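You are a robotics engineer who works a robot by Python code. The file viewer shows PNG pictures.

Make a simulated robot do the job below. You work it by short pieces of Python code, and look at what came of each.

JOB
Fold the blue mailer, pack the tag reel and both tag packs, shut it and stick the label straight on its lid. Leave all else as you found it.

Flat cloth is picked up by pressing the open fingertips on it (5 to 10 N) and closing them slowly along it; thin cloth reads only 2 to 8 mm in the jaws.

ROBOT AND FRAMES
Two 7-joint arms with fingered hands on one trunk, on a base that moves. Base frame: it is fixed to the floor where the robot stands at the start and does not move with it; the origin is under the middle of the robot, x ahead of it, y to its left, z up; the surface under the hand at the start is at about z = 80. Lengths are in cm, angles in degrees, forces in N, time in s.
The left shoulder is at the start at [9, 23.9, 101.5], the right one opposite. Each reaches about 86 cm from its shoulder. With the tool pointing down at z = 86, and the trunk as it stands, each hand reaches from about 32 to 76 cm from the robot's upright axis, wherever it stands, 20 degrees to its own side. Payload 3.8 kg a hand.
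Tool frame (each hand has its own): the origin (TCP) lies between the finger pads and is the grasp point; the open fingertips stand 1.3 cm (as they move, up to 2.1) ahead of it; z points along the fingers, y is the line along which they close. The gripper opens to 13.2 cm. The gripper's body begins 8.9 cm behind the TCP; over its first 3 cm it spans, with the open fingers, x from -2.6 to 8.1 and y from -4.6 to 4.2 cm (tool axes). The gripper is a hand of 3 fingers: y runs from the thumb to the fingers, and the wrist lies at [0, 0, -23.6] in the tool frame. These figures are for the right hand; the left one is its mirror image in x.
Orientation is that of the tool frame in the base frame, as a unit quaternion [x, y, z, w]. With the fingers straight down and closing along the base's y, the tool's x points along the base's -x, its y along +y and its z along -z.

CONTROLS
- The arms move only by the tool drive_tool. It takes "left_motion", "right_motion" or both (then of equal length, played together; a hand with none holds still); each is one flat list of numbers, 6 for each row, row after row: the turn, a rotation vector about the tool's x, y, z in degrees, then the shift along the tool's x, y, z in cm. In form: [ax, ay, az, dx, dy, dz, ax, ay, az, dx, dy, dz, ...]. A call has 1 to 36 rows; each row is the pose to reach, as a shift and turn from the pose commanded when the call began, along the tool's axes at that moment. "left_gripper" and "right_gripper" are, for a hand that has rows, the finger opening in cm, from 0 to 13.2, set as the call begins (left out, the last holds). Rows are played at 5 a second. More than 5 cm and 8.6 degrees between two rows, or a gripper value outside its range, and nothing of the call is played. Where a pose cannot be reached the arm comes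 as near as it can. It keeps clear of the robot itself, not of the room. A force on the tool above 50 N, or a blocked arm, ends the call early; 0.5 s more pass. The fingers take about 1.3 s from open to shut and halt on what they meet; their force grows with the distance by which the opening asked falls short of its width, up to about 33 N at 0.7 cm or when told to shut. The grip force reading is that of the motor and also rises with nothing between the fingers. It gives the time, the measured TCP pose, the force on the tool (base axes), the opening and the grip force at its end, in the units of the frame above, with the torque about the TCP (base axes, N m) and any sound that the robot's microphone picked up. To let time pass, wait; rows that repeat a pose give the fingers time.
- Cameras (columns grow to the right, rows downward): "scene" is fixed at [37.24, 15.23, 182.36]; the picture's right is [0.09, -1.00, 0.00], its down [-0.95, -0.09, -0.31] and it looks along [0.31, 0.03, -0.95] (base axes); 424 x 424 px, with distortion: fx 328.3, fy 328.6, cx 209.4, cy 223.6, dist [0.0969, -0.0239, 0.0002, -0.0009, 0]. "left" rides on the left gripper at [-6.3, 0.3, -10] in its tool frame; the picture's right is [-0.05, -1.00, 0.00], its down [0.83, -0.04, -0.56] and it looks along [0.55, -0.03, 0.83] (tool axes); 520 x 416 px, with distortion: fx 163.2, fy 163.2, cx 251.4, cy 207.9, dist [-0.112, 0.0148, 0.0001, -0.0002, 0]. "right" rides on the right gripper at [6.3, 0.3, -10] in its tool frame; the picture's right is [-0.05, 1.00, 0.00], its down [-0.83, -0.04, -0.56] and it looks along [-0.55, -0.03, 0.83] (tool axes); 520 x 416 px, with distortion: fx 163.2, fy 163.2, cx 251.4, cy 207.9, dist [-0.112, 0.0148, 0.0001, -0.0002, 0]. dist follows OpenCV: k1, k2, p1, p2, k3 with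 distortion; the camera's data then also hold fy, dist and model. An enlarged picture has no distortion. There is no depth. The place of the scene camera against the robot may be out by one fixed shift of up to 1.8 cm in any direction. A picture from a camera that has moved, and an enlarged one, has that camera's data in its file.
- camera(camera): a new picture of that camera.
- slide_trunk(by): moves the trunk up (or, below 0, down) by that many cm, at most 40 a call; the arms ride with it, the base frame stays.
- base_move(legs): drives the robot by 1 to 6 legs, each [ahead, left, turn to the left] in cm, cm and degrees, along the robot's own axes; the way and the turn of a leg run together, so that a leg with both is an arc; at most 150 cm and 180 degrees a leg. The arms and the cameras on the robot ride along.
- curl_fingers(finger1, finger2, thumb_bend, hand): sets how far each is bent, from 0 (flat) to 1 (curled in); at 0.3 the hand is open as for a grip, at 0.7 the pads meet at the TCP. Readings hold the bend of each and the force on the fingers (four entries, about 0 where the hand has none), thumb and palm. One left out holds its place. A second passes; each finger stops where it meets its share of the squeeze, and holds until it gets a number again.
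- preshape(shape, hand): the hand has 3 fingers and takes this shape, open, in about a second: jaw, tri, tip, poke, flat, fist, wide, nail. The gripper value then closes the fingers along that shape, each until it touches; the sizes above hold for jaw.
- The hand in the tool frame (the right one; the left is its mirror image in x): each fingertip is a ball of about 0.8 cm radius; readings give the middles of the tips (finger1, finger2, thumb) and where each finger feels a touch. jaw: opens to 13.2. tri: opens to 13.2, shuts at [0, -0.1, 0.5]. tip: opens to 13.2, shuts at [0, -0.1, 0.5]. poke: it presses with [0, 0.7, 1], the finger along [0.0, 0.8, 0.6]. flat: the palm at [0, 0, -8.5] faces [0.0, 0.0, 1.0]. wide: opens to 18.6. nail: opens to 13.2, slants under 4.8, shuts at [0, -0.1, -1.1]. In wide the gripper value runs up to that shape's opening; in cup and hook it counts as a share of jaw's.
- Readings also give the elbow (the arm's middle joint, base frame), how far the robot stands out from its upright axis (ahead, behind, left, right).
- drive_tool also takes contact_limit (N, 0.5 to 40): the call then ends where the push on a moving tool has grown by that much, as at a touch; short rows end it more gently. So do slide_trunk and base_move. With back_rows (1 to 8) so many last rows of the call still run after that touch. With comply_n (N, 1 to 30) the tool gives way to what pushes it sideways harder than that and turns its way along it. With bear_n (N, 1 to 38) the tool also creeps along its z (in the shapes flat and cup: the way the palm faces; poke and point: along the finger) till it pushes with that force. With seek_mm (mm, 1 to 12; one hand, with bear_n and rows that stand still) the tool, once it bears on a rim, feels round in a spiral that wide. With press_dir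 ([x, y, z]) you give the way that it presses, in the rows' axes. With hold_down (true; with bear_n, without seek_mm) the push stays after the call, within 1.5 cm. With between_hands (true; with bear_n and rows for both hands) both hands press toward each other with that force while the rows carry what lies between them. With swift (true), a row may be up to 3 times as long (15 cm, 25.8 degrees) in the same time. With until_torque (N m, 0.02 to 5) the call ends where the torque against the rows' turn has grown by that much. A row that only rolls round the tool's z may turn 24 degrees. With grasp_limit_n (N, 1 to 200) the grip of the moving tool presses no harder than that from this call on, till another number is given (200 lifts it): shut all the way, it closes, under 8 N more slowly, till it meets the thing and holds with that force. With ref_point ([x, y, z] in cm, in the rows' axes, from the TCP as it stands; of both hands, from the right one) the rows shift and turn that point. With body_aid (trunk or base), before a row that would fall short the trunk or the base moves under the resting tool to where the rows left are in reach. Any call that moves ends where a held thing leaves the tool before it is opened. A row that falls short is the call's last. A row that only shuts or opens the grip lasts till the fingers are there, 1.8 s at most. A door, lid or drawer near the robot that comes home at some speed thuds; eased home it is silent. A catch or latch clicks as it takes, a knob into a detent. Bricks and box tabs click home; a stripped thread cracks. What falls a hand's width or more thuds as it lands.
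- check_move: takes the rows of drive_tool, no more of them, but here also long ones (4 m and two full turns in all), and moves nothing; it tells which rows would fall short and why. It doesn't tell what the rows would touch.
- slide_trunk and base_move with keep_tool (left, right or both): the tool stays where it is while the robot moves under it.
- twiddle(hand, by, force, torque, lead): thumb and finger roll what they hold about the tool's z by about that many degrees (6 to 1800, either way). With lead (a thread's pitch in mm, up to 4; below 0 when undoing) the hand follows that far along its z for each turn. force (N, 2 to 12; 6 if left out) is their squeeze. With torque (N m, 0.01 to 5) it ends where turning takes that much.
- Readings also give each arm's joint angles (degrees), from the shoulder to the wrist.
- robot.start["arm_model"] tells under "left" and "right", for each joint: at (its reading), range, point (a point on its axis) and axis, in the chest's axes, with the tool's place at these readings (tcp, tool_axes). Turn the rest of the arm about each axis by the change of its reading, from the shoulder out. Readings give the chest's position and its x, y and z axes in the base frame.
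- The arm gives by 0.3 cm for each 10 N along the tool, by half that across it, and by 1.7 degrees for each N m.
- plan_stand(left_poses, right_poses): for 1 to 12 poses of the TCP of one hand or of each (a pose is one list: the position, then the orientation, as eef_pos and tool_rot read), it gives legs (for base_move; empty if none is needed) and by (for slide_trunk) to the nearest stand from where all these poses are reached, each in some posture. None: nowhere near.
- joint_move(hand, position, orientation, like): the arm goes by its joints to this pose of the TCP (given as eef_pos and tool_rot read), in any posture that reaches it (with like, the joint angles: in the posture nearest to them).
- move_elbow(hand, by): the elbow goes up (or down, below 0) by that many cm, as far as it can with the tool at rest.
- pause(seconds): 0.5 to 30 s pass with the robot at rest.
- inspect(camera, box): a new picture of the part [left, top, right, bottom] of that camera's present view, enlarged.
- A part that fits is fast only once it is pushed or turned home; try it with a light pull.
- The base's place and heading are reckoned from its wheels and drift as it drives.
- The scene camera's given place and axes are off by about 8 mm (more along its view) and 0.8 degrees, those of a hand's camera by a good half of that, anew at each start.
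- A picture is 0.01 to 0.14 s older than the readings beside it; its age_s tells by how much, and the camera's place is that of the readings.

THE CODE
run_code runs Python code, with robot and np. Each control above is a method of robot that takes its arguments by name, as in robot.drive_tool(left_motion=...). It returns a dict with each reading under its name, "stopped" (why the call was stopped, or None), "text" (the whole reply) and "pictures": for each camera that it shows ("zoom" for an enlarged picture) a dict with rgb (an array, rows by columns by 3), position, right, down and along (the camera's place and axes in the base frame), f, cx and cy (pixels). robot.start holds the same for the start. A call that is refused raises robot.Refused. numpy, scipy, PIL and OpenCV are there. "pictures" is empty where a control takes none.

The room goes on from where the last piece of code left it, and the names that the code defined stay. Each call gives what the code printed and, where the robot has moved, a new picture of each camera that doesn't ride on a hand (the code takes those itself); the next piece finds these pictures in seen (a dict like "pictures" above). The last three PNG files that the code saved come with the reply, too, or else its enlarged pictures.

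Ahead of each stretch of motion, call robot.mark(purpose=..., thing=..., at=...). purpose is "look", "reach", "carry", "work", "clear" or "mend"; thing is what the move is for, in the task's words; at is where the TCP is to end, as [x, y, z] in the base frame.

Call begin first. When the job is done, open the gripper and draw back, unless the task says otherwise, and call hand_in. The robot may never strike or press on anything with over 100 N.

Request:
begin()

```text
The code runs in /workdir/runs/start0.
t: 0.0
left_eef_pos: [34.43, 43.18, 102.85]
left_tool_rot: [-0.001, 1.0, 0.0, 0.0]
left_force: [-0.4, 0.1, 0.3]
left_wrist_torque: [-0.02, 0.02, 0.02]
left_width: 13.2
left_finger_force: 0.0
left_shape: jaw
left_bend: [0.3, 0.3, 0.3]
left_finger forces: [0.0, 0.0, 0.0, 0.0, 0.0, 0.1]
left_fingertips: [[-1.18, 7.47, 0.48], [1.26, 7.37, 0.55], [-0.01, -7.51, 0.37]]
left_joint angles: [66.2, 143.0, -26.7, 110.1, -43.7, 90.6, -78.9]
left_elbow: [4.75, 46.64, 124.12]
right_eef_pos: [43.87, 2.94, 98.23]
right_tool_rot: [0.0, 1.0, 0.0, 0.0]
right_force: [-0.2, 0.0, -0.2]
right_wrist_torque: [0.02, -0.01, 0.01]
right_width: 13.2
right_finger_force: 0.1
right_shape: jaw
right_bend: [0.3, 0.3, 0.3]
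right_finger forces: [0.0, 0.1, 0.0, 0.1, 0.0, 0.0]
right_fingertips: [[1.14, 7.4, 0.6], [-1.28, 7.38, 0.51], [-0.04, -7.56, 0.38]]
right_joint angles: [125.8, 33.3, -50.9, 93.5, 100.0, -115.2, 1.7]
right_elbow: [41.61, -23.93, 108.74]
trunk travel left (down, up): [-32.5, 15.7]
robot x, y, heading: [-0.26, -0.02, -0.1]
stands out: [49.8, 28.3, 54.1, 31.2]
chest position: [5.13, -0.12, 102.5]
chest axes: [[0.8578, 0.0, -0.514], [0.0, 1.0, 0.0], [0.514, 0.0, 0.8578]]
at 0 s; pictures: scene
```

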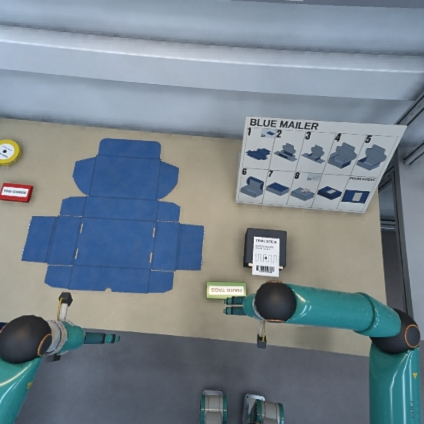

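```python
from PIL import Image
import json
print(robot.start.keys())
print(robot.start['arm_model'])
def save(p,name):
    Image.fromarray(p['rgb']).save(name)
def zoom(cam,box,name):
    r=robot.inspect(camera=cam,box=box)
    p=r['pictures']['zoom']; save(p,name); return p
z1=zoom('scene',[230,105,410,225],'sheet.png')
print(z1['rgb'].shape, {k:v for k,v in z1.items() if k!='rgb'})
z2=zoom('scene',[10,120,220,310],'box.png')
z3=zoom('scene',[195,215,305,325],'label.png')
```

```text
dict_keys(['stopped', 'text', 't', 'left_eef_pos', 'left_tool_rot', 'left_force', 'left_wrist_torque', 'left_width', 'left_finger_force', 'left_shape', 'left_bend', 'left_finger forces', 'left_fingertips', 'left_joint angles', 'left_elbow', 'right_eef_pos', 'right_tool_rot', 'right_force', 'right_wrist_torque', 'right_width', 'right_finger_force', 'right_shape', 'right_bend', 'right_finger forces', 'right_fingertips', 'right_joint angles', 'right_elbow', 'trunk travel left (down, up)', 'robot x, y, heading', 'stands out', 'chest position', 'chest axes', 'pictures', 'arm_model'])
{'left': {'at': [66.19, 143.04, -26.72, 110.13, -43.75, 90.64, -78.93], 'range': [[-66.0, 170.0], [-23.0, 147.0], [-147.0, 147.0], [2.0, 144.0], [-164.0, 164.0], [-115.0, 115.0], [-172.0, 172.0]], 'point': [[2.0, 17.39, 0.0], [3.87, 23.93, 1.16], [-1.32, 30.75, 5.66], [-11.36, 46.8, 18.29], [-4.18, 46.98, 25.21], [12.74, 43.09, 35.61], [15.57, 43.09, 30.89]], 'axis': [[0.0, -0.9553, -0.2955], [0.4037, -0.2704, 0.874], [0.5358, -0.7045, -0.4654], [0.481, 0.7077, -0.5176], [-0.836, 0.1923, -0.514], [0.1647, 0.9813, 0.0991], [-0.5141, -0.0003, 0.8577]], 'slides': [False, False, False, False, False, False, False], 'tcp': [24.89, 43.1, 15.34], 'tool_axes': [[-0.8577, 0.0003, -0.5141], [0.0, 1.0, 0.0004], [0.5141, 0.0003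, -0.8577]]}, 'right': {'at': [125.85, 33.33, -50.86, 93.48, 100.01, -115.17, 1.71], 'range': [[-66.0, 170.0], [-23.0, 147.0], [-147.0, 147.0], [2.0, 144.0], [-164.0, 164.0], [-115.0, 115.0], [-172.0, 172.0]], 'point': [[2.0, -17.39, 0.0], [3.65, -23.34, 3.09], [11.18, -24.3, 9.08], [28.18, -23.87, 24.22], [28.14, -15.39, 29.46], [23.25, 2.92, 36.56], [26.08, 2.92, 31.84]], 'axis': [[0.0, -0.9553, 0.2955], [0.5856, -0.2395, -0.7744], [0.7786, -0.0993, 0.6196], [-0.5965, -0.4238, 0.6816], [-0.2418, 0.9047, 0.3509], [0.8574, 0.0299, 0.5138], [0.514, 0.0, -0.8578]], 'slides': [False, False, False, False, False, False, False], 'tcp': [35.4, 2.92, 16.28], 'tool_axes': [[-0.8578, 0.0, -0.514], [0.0, 1.0, 0.0], [0.514, 0.0, -0.8578]]}}
(424, 424, 3) {'position': array([ 37.24,  15.23, 182.36]), 'right': array([ 0.0945, -0.9955,  0.    ]), 'down': array([-0.9469, -0.0899, -0.3086]), 'along': array([ 0.3072,  0.0292, -0.9512]), 'f': 798.1, 'cx': -49.7, 'cy': 352.5, 'age_s': 0.068}
at 0 s; pictures: sheet.png, box.png, label.png
```

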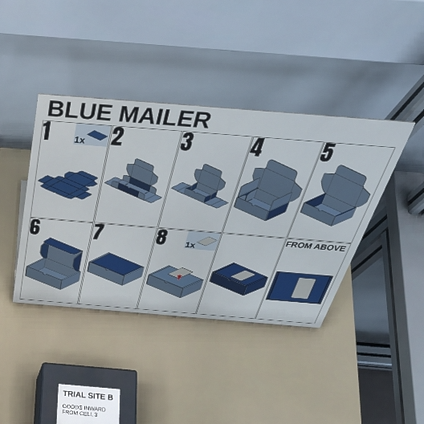

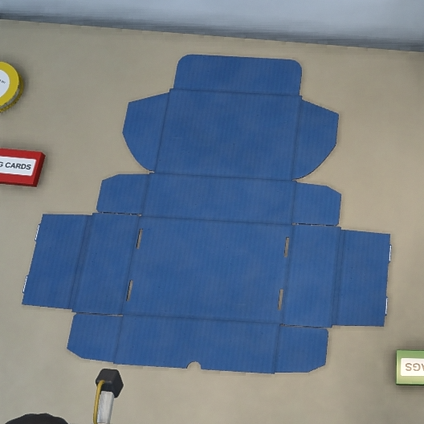

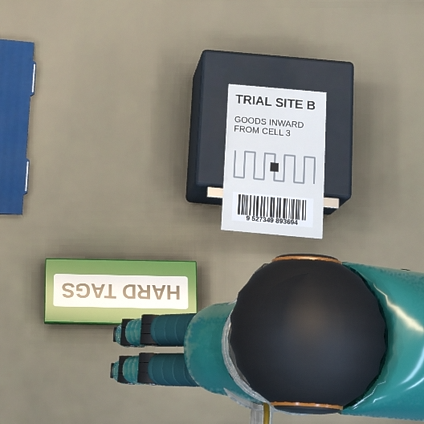

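```python
def zoom(cam,box,name,scale=2):
    r=robot.inspect(camera=cam,box=box)
    p=r['pictures']['zoom']; im=Image.fromarray(p['rgb']); im=im.resize((im.width*scale,im.height*scale),Image.LANCZOS); im.save(name); return p
z1=zoom('scene',[238,120,308,190],'s1.png')
z1=zoom('scene',[295,122,365,192],'s2.png')
z1=zoom('scene',[330,130,400,210],'s3.png')
```

```text
at 0 s; pictures: s1.png, s2.png, s3.png
```

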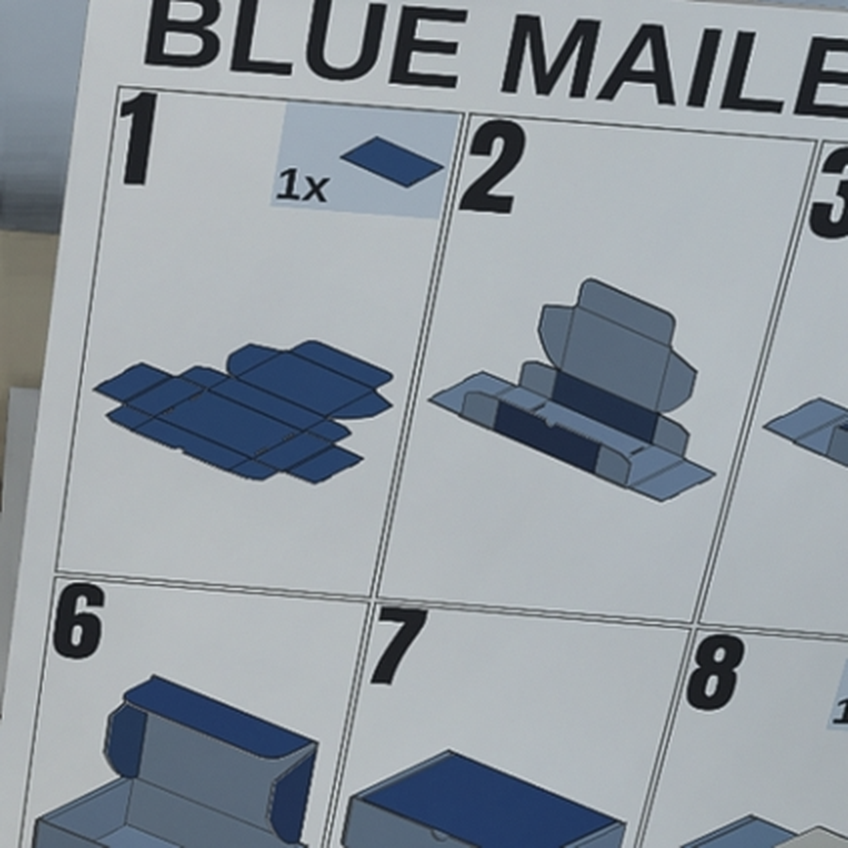

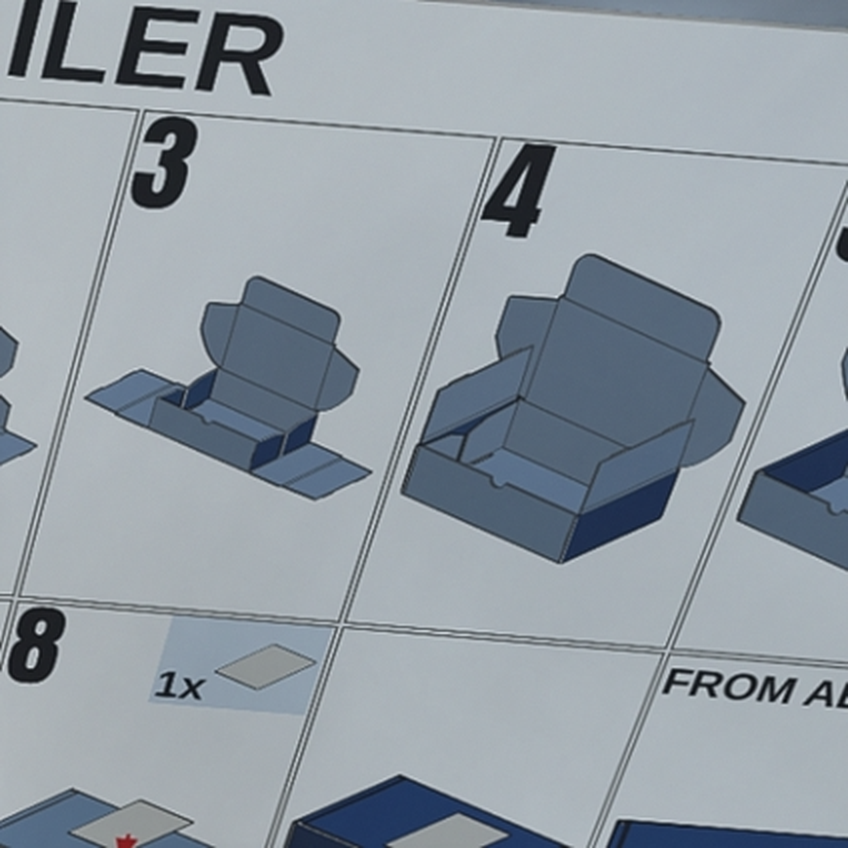

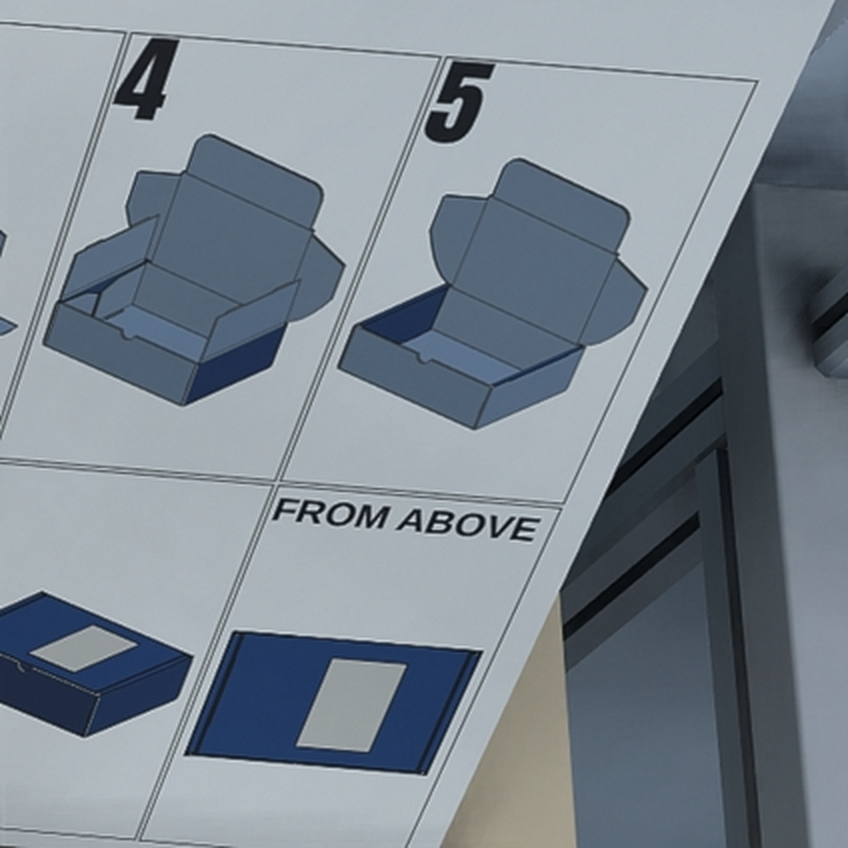

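```python
z1=zoom('scene',[235,150,305,220],'s4.png')
z1=zoom('scene',[285,155,355,225],'s5.png')
z1=zoom('scene',[0,125,90,215],'s6.png')
```

```text
at 0 s; pictures: s4.png, s5.png, s6.png
```

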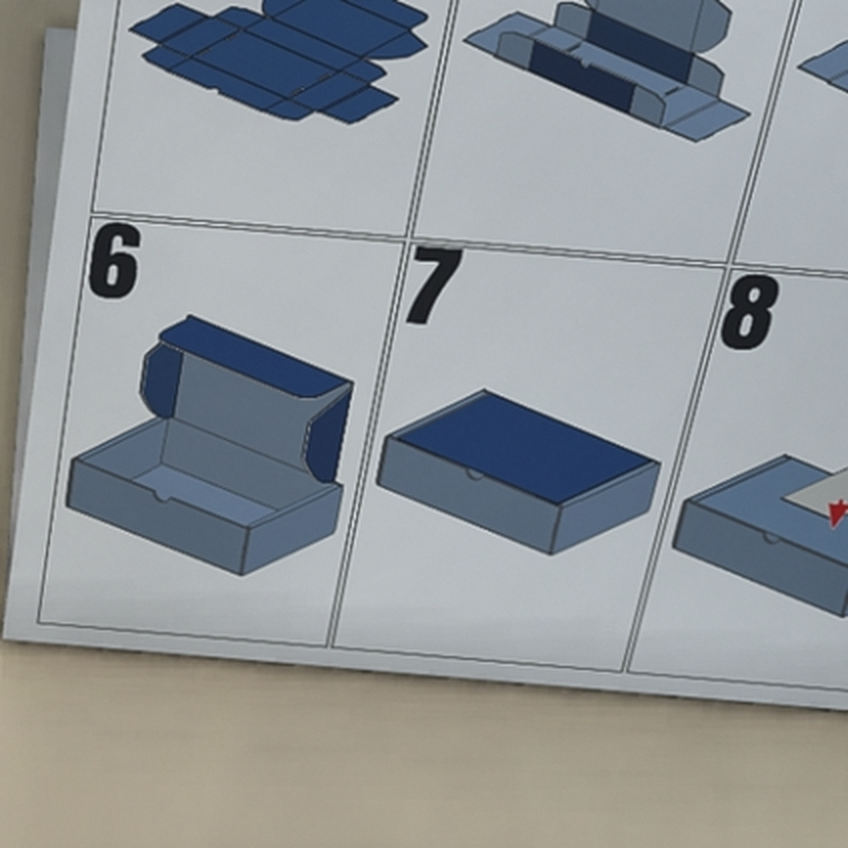

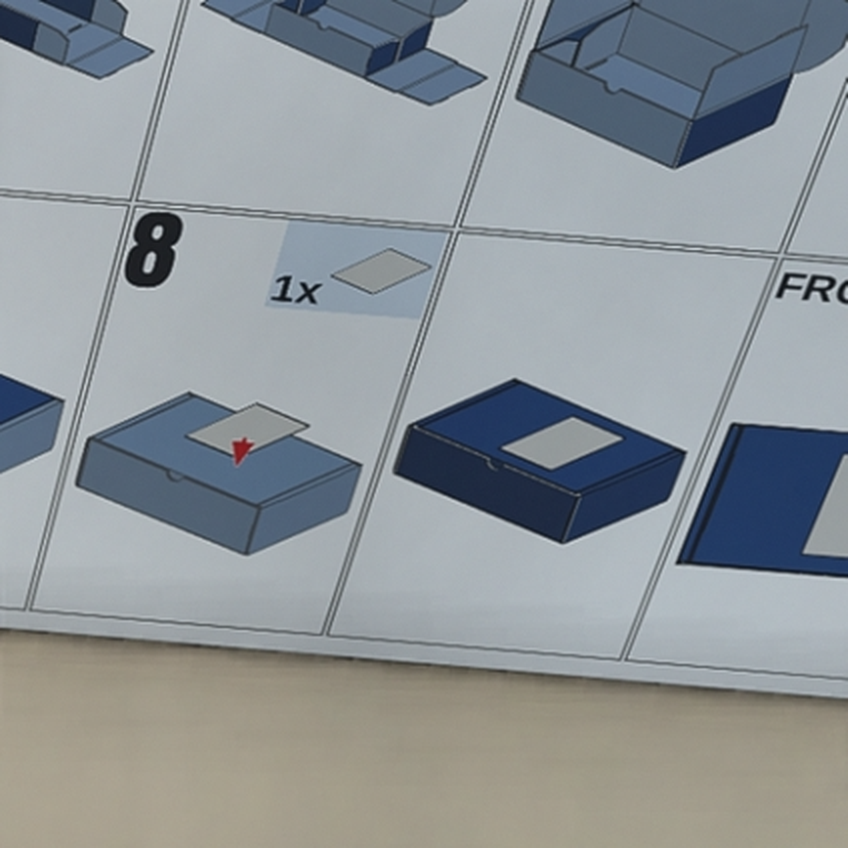

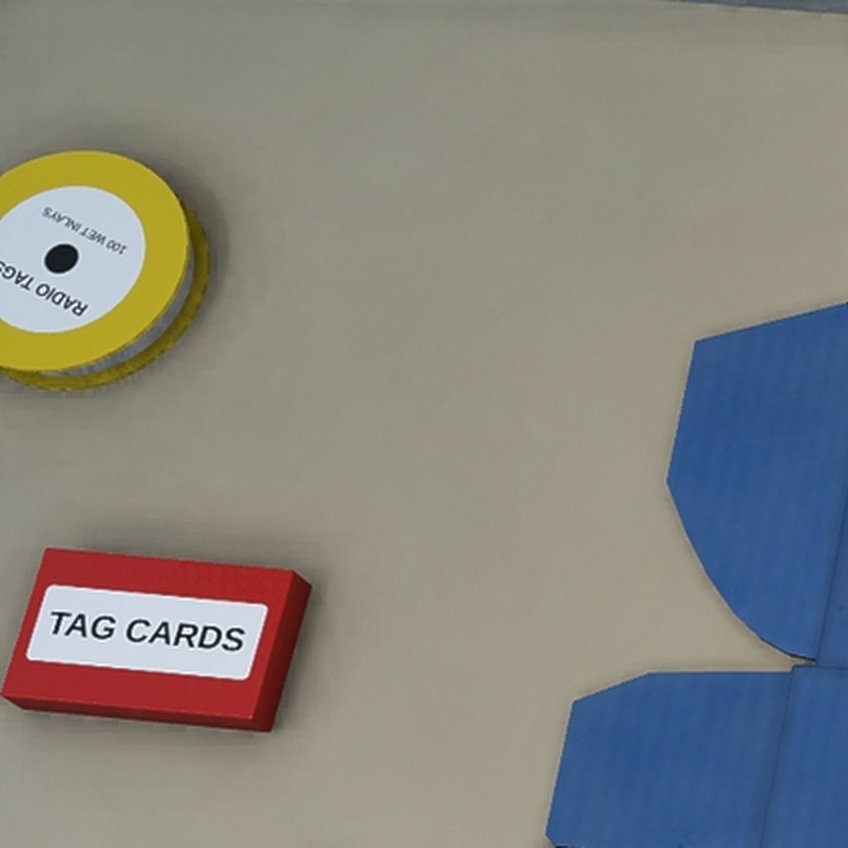

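```python
import cv2
def cam(c,name=None,scale=2):
    p=robot.camera(camera=c)['pictures'][c]
    if name:
        im=Image.fromarray(p['rgb']); im=im.resize((im.width*scale,im.height*scale),Image.LANCZOS); im.save(name)
    return p
L0=cam('left','l.png'); R0=cam('right','r.png'); S0=cam('scene','sc.png')
for p in (L0,R0,S0): print({k:v for k,v in p.items() if k!='rgb'})
```

```text
{'position': array([ 40.62,  43.46, 112.96]), 'right': array([ 5.040e-02, -9.988e-01, -8.000e-04]), 'down': array([-0.83  , -0.0423,  0.5561]), 'along': array([-0.5555, -0.0274, -0.8311]), 'f': 163.2, 'cx': 251.4, 'cy': 207.9, 'fy': 163.2, 'dist': array([-1.12e-01,  1.48e-02,  1.00e-04, -2.00e-04,  0.00e+00]), 'model': 'radial', 'age_s': 0.024}
{'position': array([ 37.57,   3.36, 108.37]), 'right': array([ 0.0519,  0.9986, -0.0012]), 'down': array([ 0.8311, -0.0426,  0.5545]), 'along': array([ 0.5537, -0.0298, -0.8322]), 'f': 163.2, 'cx': 251.4, 'cy': 207.9, 'fy': 163.2, 'dist': array([-1.12e-01,  1.48e-02,  1.00e-04, -2.00e-04,  0.00e+00]), 'model': 'radial', 'age_s': 0.021}
{'position': array([ 37.24,  15.23, 182.36]), 'right': array([ 0.0945, -0.9955,  0.    ]), 'down': array([-0.9469, -0.0899, -0.3086]), 'along': array([ 0.3072,  0.0292, -0.9512]), 'f': 328.3, 'cx': 209.4, 'cy': 223.6, 'fy': 328.6, 'dist': array([ 0.0969, -0.0239,  0.0002, -0.0009,  0.    ]), 'model': 'radial', 'age_s': 0.068}
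at 0 s; pictures: l.png, r.png, sc.png
```

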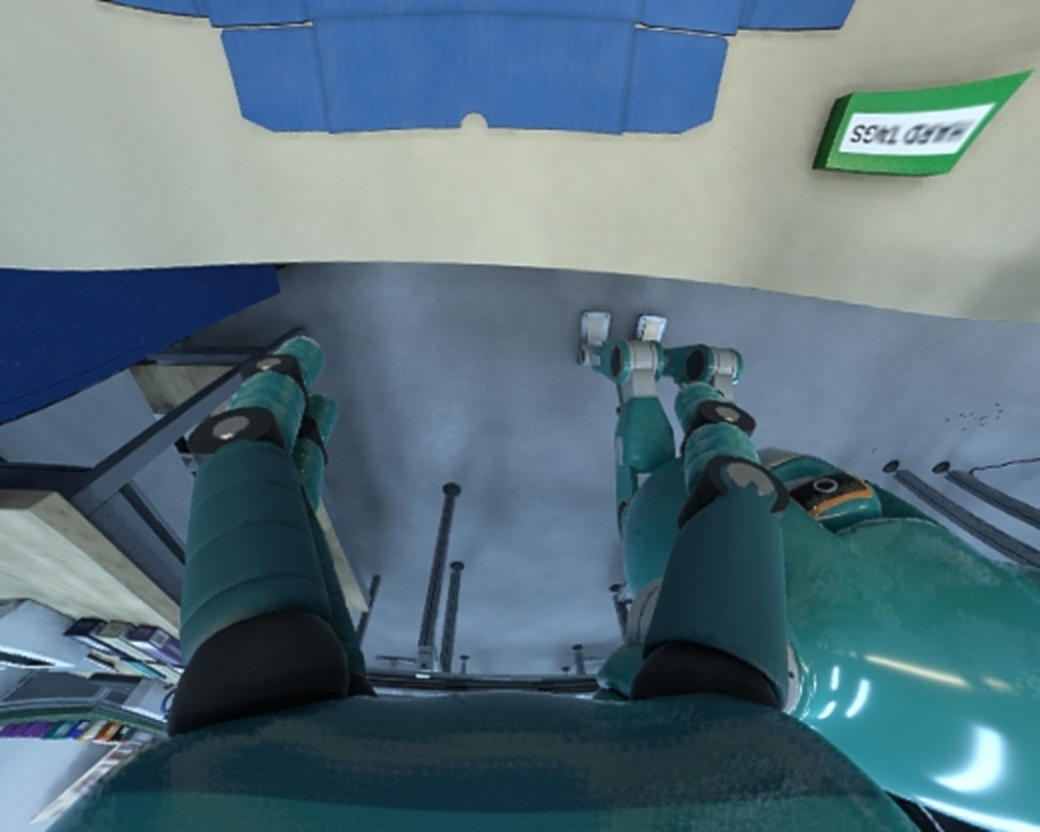

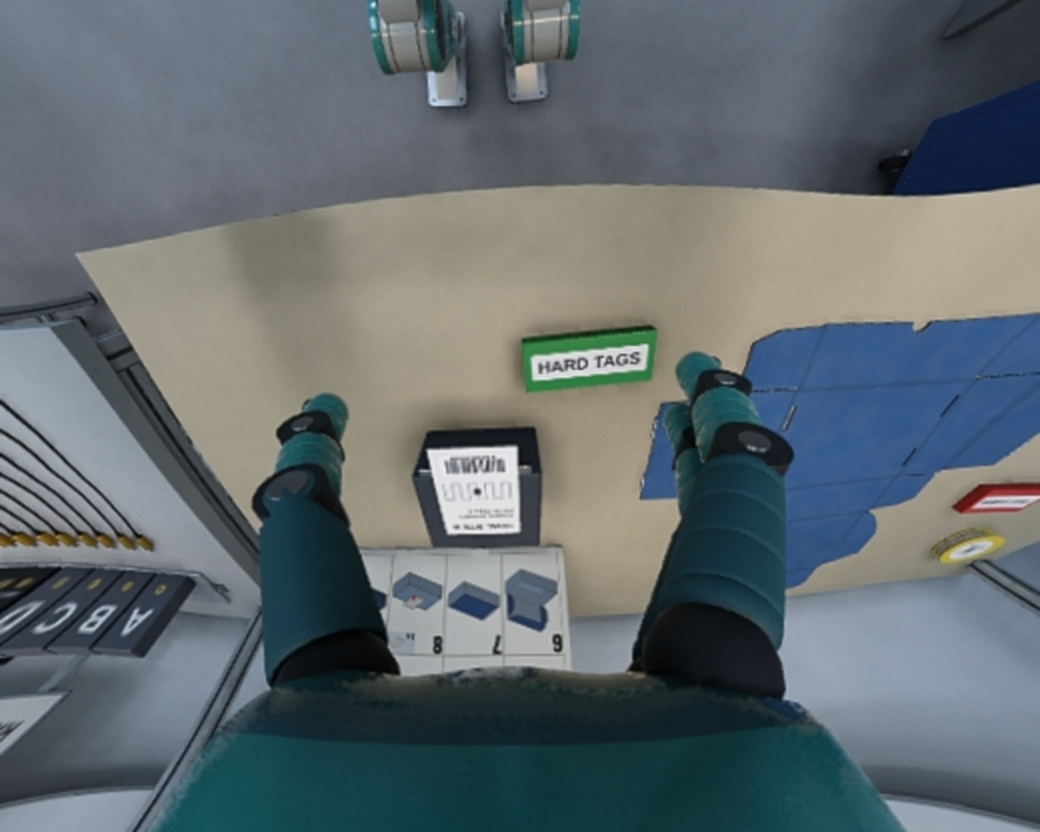

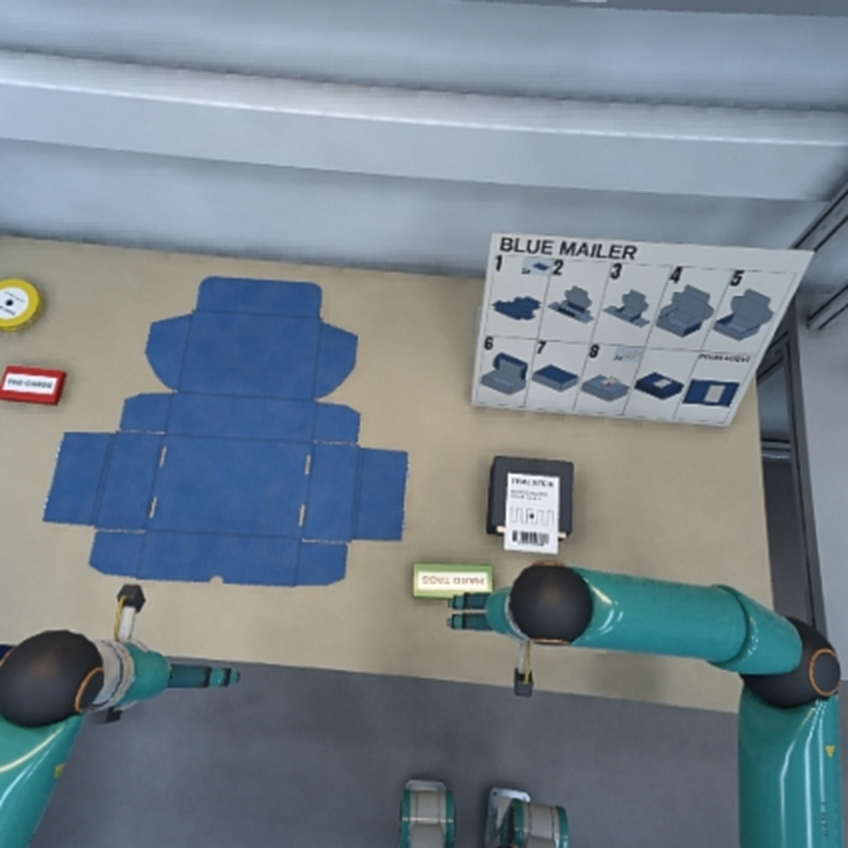

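```python
from scipy.spatial.transform import Rotation as Rot
def K_of(p): return np.array([[p['f'],0,p['cx']],[0,p.get('fy',p['f']),p['cy']],[0,0,1.]])
def D_of(p): return np.array(p['dist'],float) if 'dist' in p else np.zeros(5)
def R_of(p): return np.array([p['right'],p['down'],p['along']],float)
def proj(p,X):
    X=np.atleast_2d(np.array(X,float)); Xc=(X-p['position'])@R_of(p).T
    x=Xc[:,0]/Xc[:,2]; y=Xc[:,1]/Xc[:,2]; k1,k2,p1,p2,k3=D_of(p); r2=x*x+y*y
    f=1+k1*r2+k2*r2**2+k3*r2**3
    xd=x*f+2*p1*x*y+p2*(r2+2*x*x); yd=y*f+p1*(r2+2*y*y)+2*p2*x*y
    uv=np.c_[p['f']*xd+p['cx'],p.get('fy',p['f'])*yd+p['cy']]
    uv[Xc[:,2]<=0]=-1e4
    return uv
def ray(p,u,v):
    xy=cv2.undistortPointsIter(np.array([[[u,v]]],float),K_of(p),D_of(p),None,None,(cv2.TERM_CRITERIA_COUNT|cv2.TERM_CRITERIA_EPS,100,1e-9))[0,0]
    d=R_of(p).T@np.array([xy[0],xy[1],1]); return d/np.linalg.norm(d)
def onz(p,u,v,z):
    d=ray(p,u,v); return p['position']+d*(z-p['position'][2])/d[2]
def tri(obs):
    A=np.zeros((3,3)); b=np.zeros(3)
    for p,u,v in obs:
        d=ray(p,u,v); M=np.eye(3)-np.outer(d,d); A+=M; b+=M@p['position']
    X=np.linalg.solve(A,b)
    return X,[float(np.linalg.norm(np.cross(ray(p,u,v),X-p['position']))) for p,u,v in obs]
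def rect(p,x0,x1,y0,y1,z,s=15,grid=5,name=None):
    # top view: up = +x, left = +y
    H=int((x1-x0)*s); W=int((y1-y0)*s)
    xs=x1-(np.arange(H)+.5)/s; ys=y1-(np.arange(W)+.5)/s
    XX,YY=np.meshgrid(xs,ys,indexing='ij')
    uv=proj(p,np.c_[XX.ravel(),YY.ravel(),np.full(XX.size,z)])
    im=cv2.remap(p['rgb'],uv[:,0].reshape(H,W).astype('f4'),uv[:,1].reshape(H,W).astype('f4'),cv2.INTER_CUBIC)
    im=np.ascontiguousarray(im)
    if grid:
        ov=im.copy()
        for x in np.arange(np.ceil(x0/grid)*grid,x1,grid):
            r=int((x1-x)*s); cv2.line(ov,(0,r),(W,r),(255,255,0),1); cv2.putText(im,'%g'%x,(2,r-2),0,.45,(255,0,0),1);cv2.putText(ov,'%g'%x,(2,r-2),0,.45,(255,0,0),1)
        for y in np.arange(np.ceil(y0/grid)*grid,y1,grid):
            c=int((y1-y)*s); cv2.line(ov,(c,0),(c,H),(255,255,0),1); cv2.putText(im,'%g'%y,(c+2,12),0,.45,(255,0,0),1);cv2.putText(ov,'%g'%y,(c+2,12),0,.45,(255,0,0),1)
        im=cv2.addWeighted(im,.7,ov,.3,0)
    if name: Image.fromarray(im).save(name)
    return im
Z=zoom('scene',[10,120,220,310],'t.png')
rect(Z,42,108,15,82,80,s=15,name='r1.png')
rect(L0,30,70,5,75,80,s=14,name='r2.png')
rect(R0,30,90,-20,60,80,s=12,name='r3.png')
```

```text
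at 0 s; pictures: r1.png, r2.png, r3.png
```

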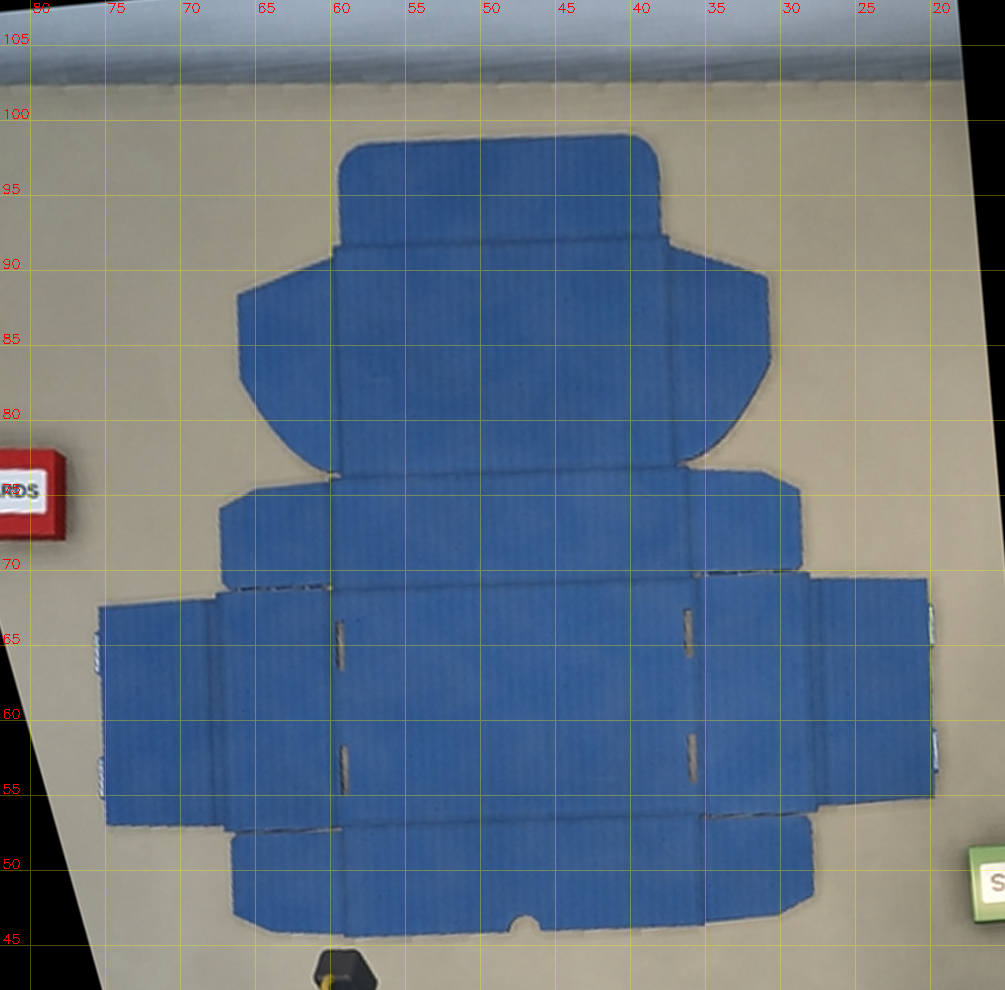

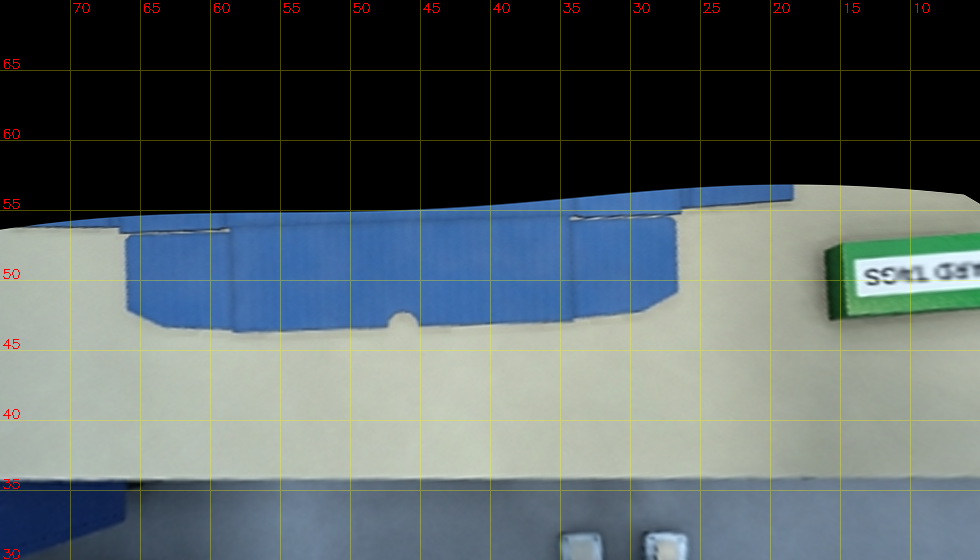

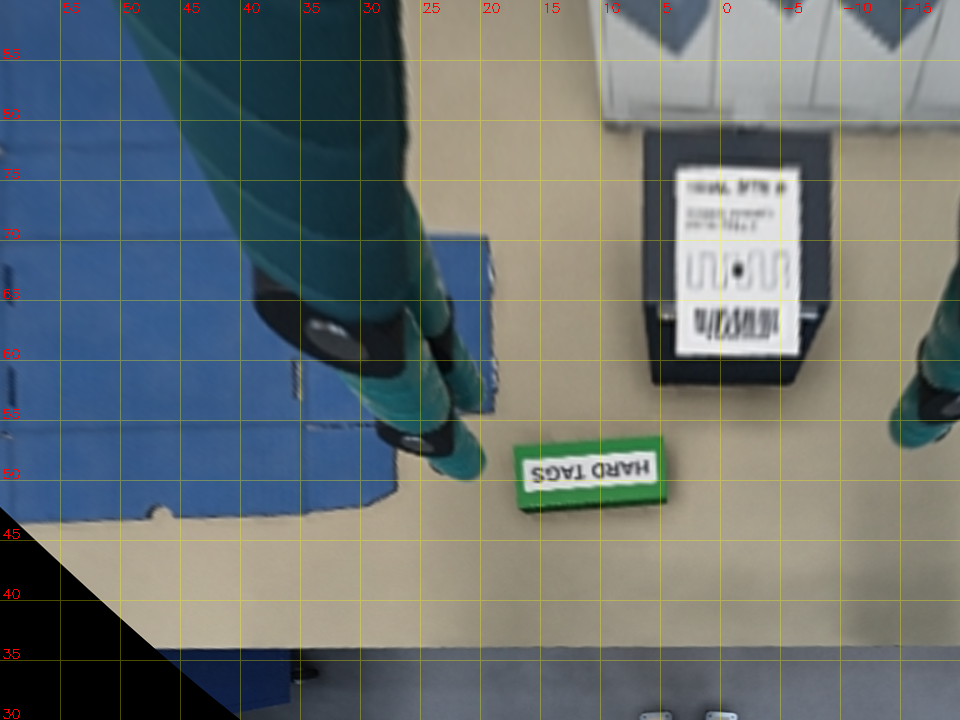

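```python
Za=zoom('scene',[130,195,215,280],'t.png')
rect(Za,50,75,18,42,80,s=40,grid=1,name='r1.png')
Zb=zoom('scene',[15,195,100,280],'t.png')
rect(Zb,50,75,54,78,80,s=40,grid=1,name='r2.png')
Zc=zoom('scene',[120,130,205,215],'t.png')
rect(Zc,74,100,24,48,80,s=40,grid=1,name='r3.png')
```

```text
at 0 s; pictures: r2.png, t.png, r3.png
```

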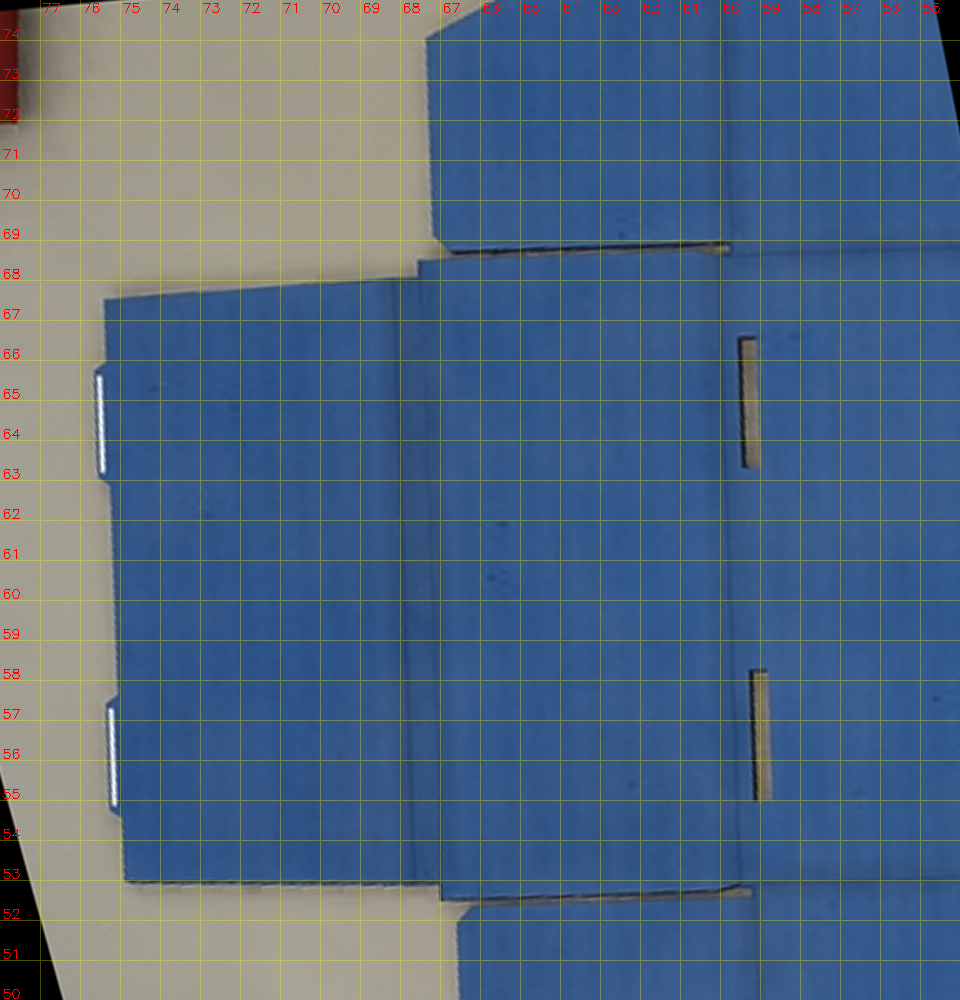

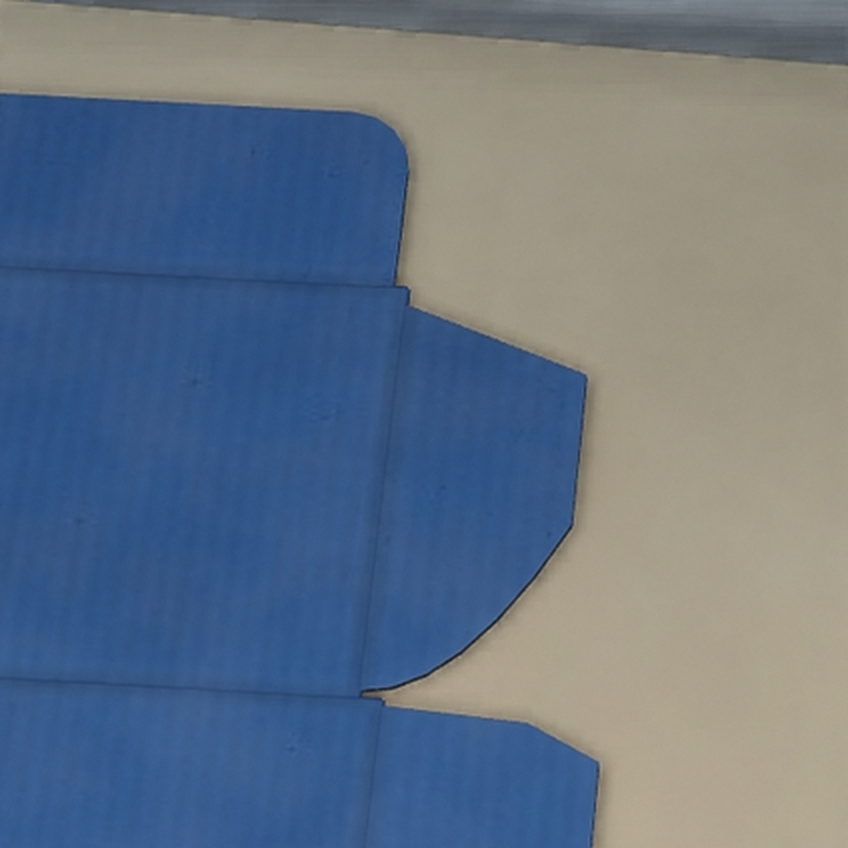

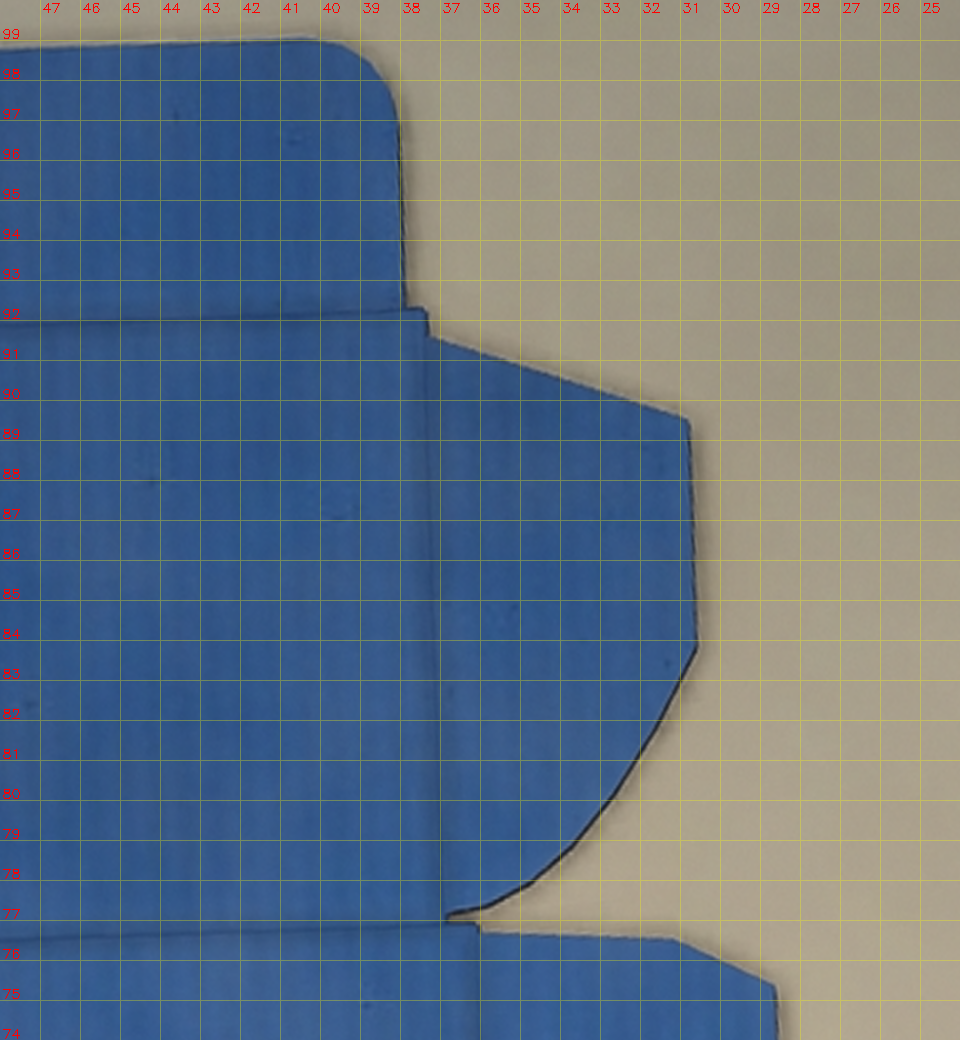

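View /workdir/runs/start0/r1.png

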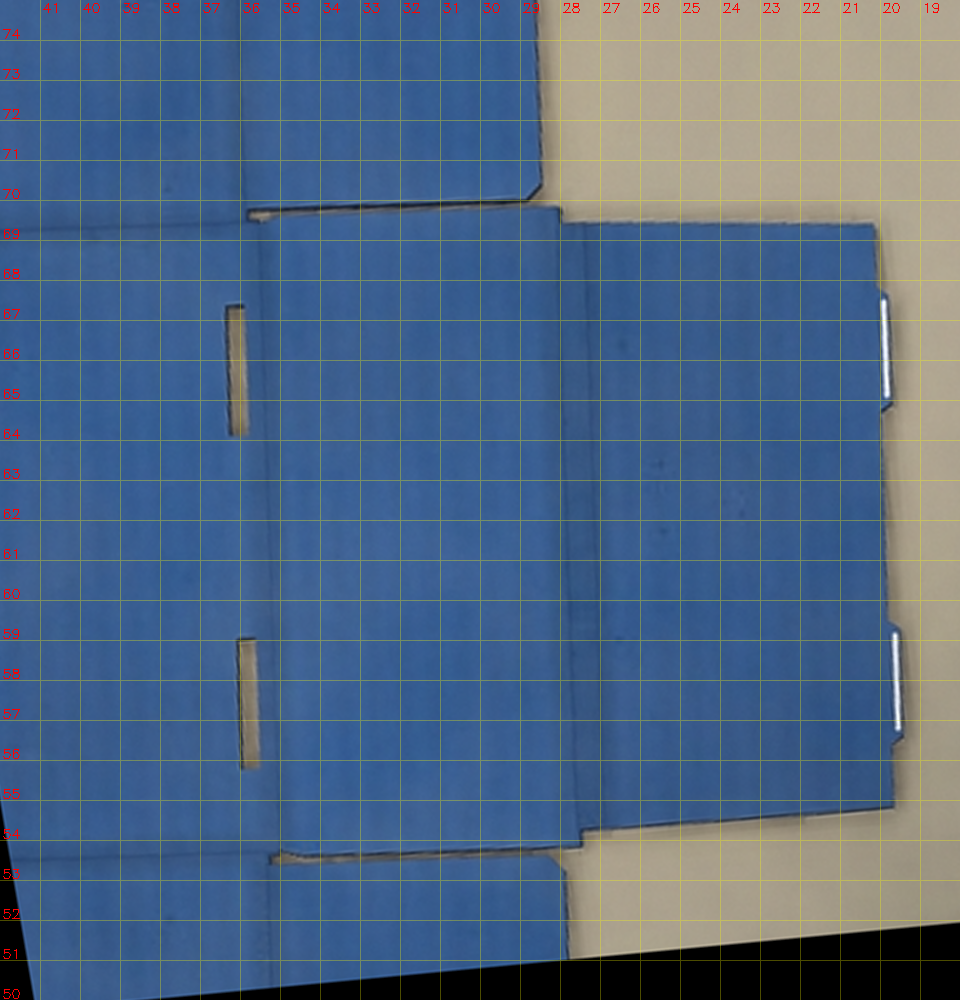

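```python
ZL1=zoom('left',[290,0,440,100],'a1.png')
ZL2=zoom('left',[60,0,210,100],'a2.png')
ZR1=zoom('right',[300,140,420,260],'a3.png')
print(ZL1['rgb'].shape)
```

```text
(417, 520, 3)
at 0 s; pictures: a1.png, a2.png, a3.png
```

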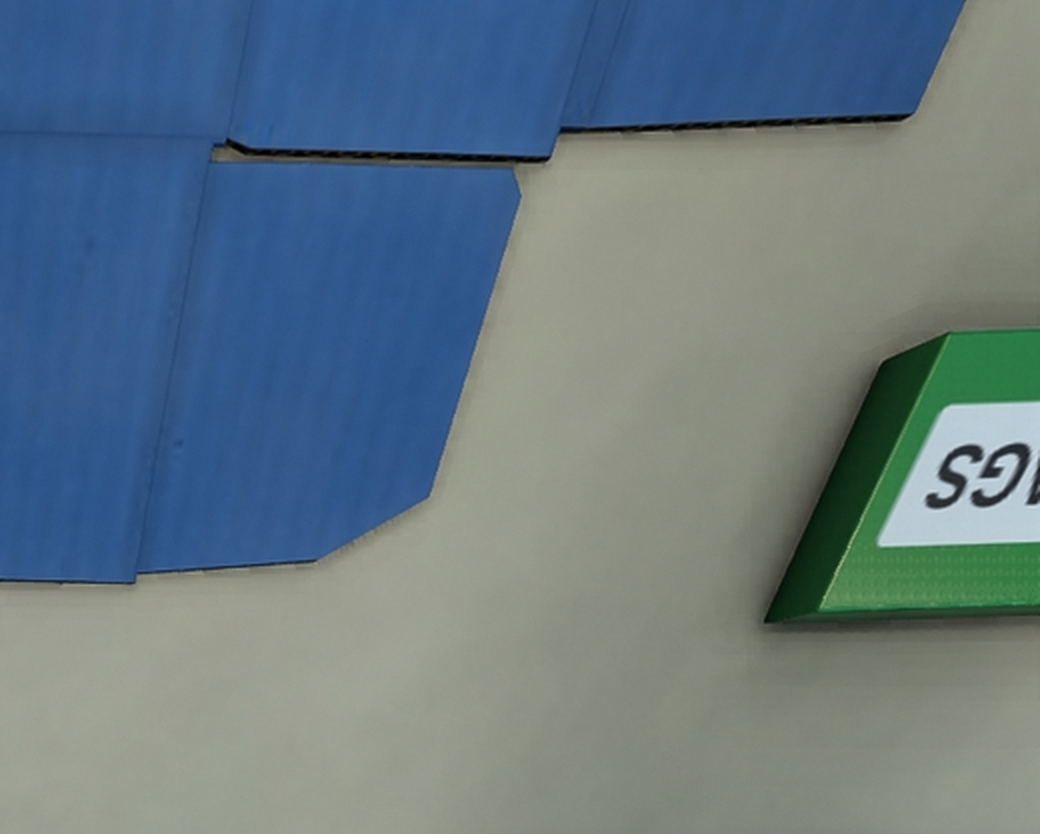

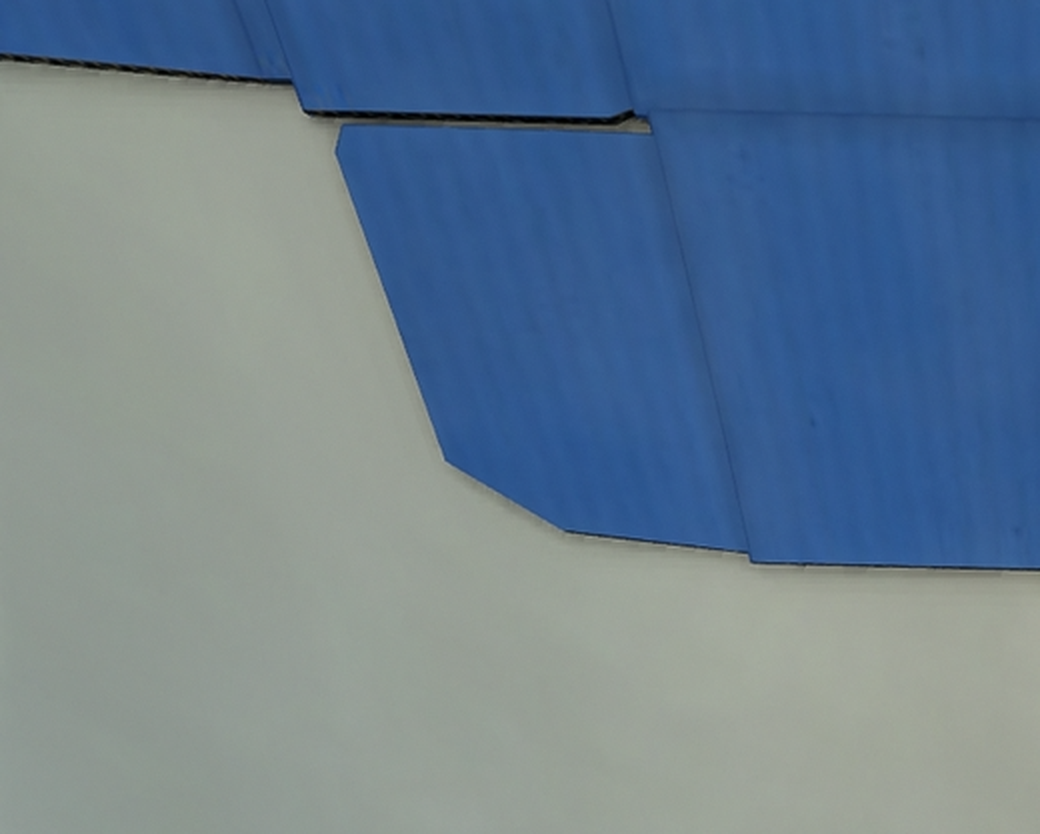

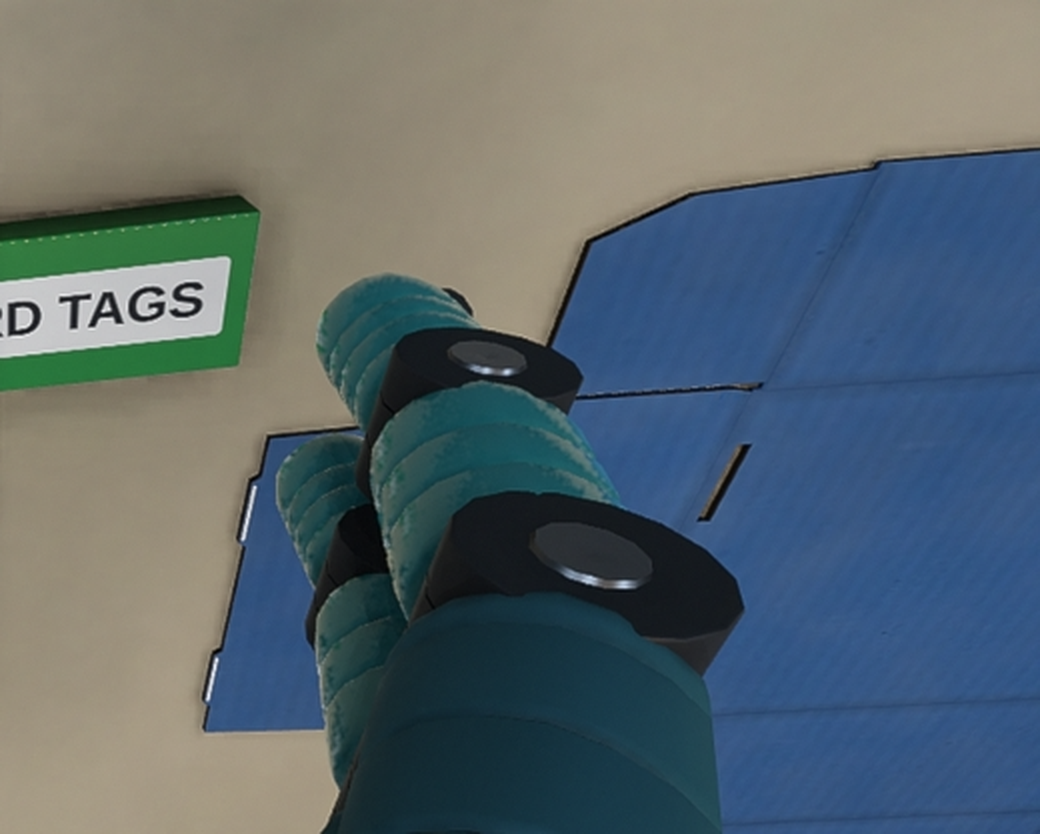

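```python
ZL3=zoom('left',[0,100,260,400],'a1.png')
ZR3=zoom('right',[380,0,520,120],'a2.png')
Zs=zoom('scene',[0,290,134,424],'a3.png')
```

```text
at 0 s; pictures: a1.png, a2.png, a3.png
```

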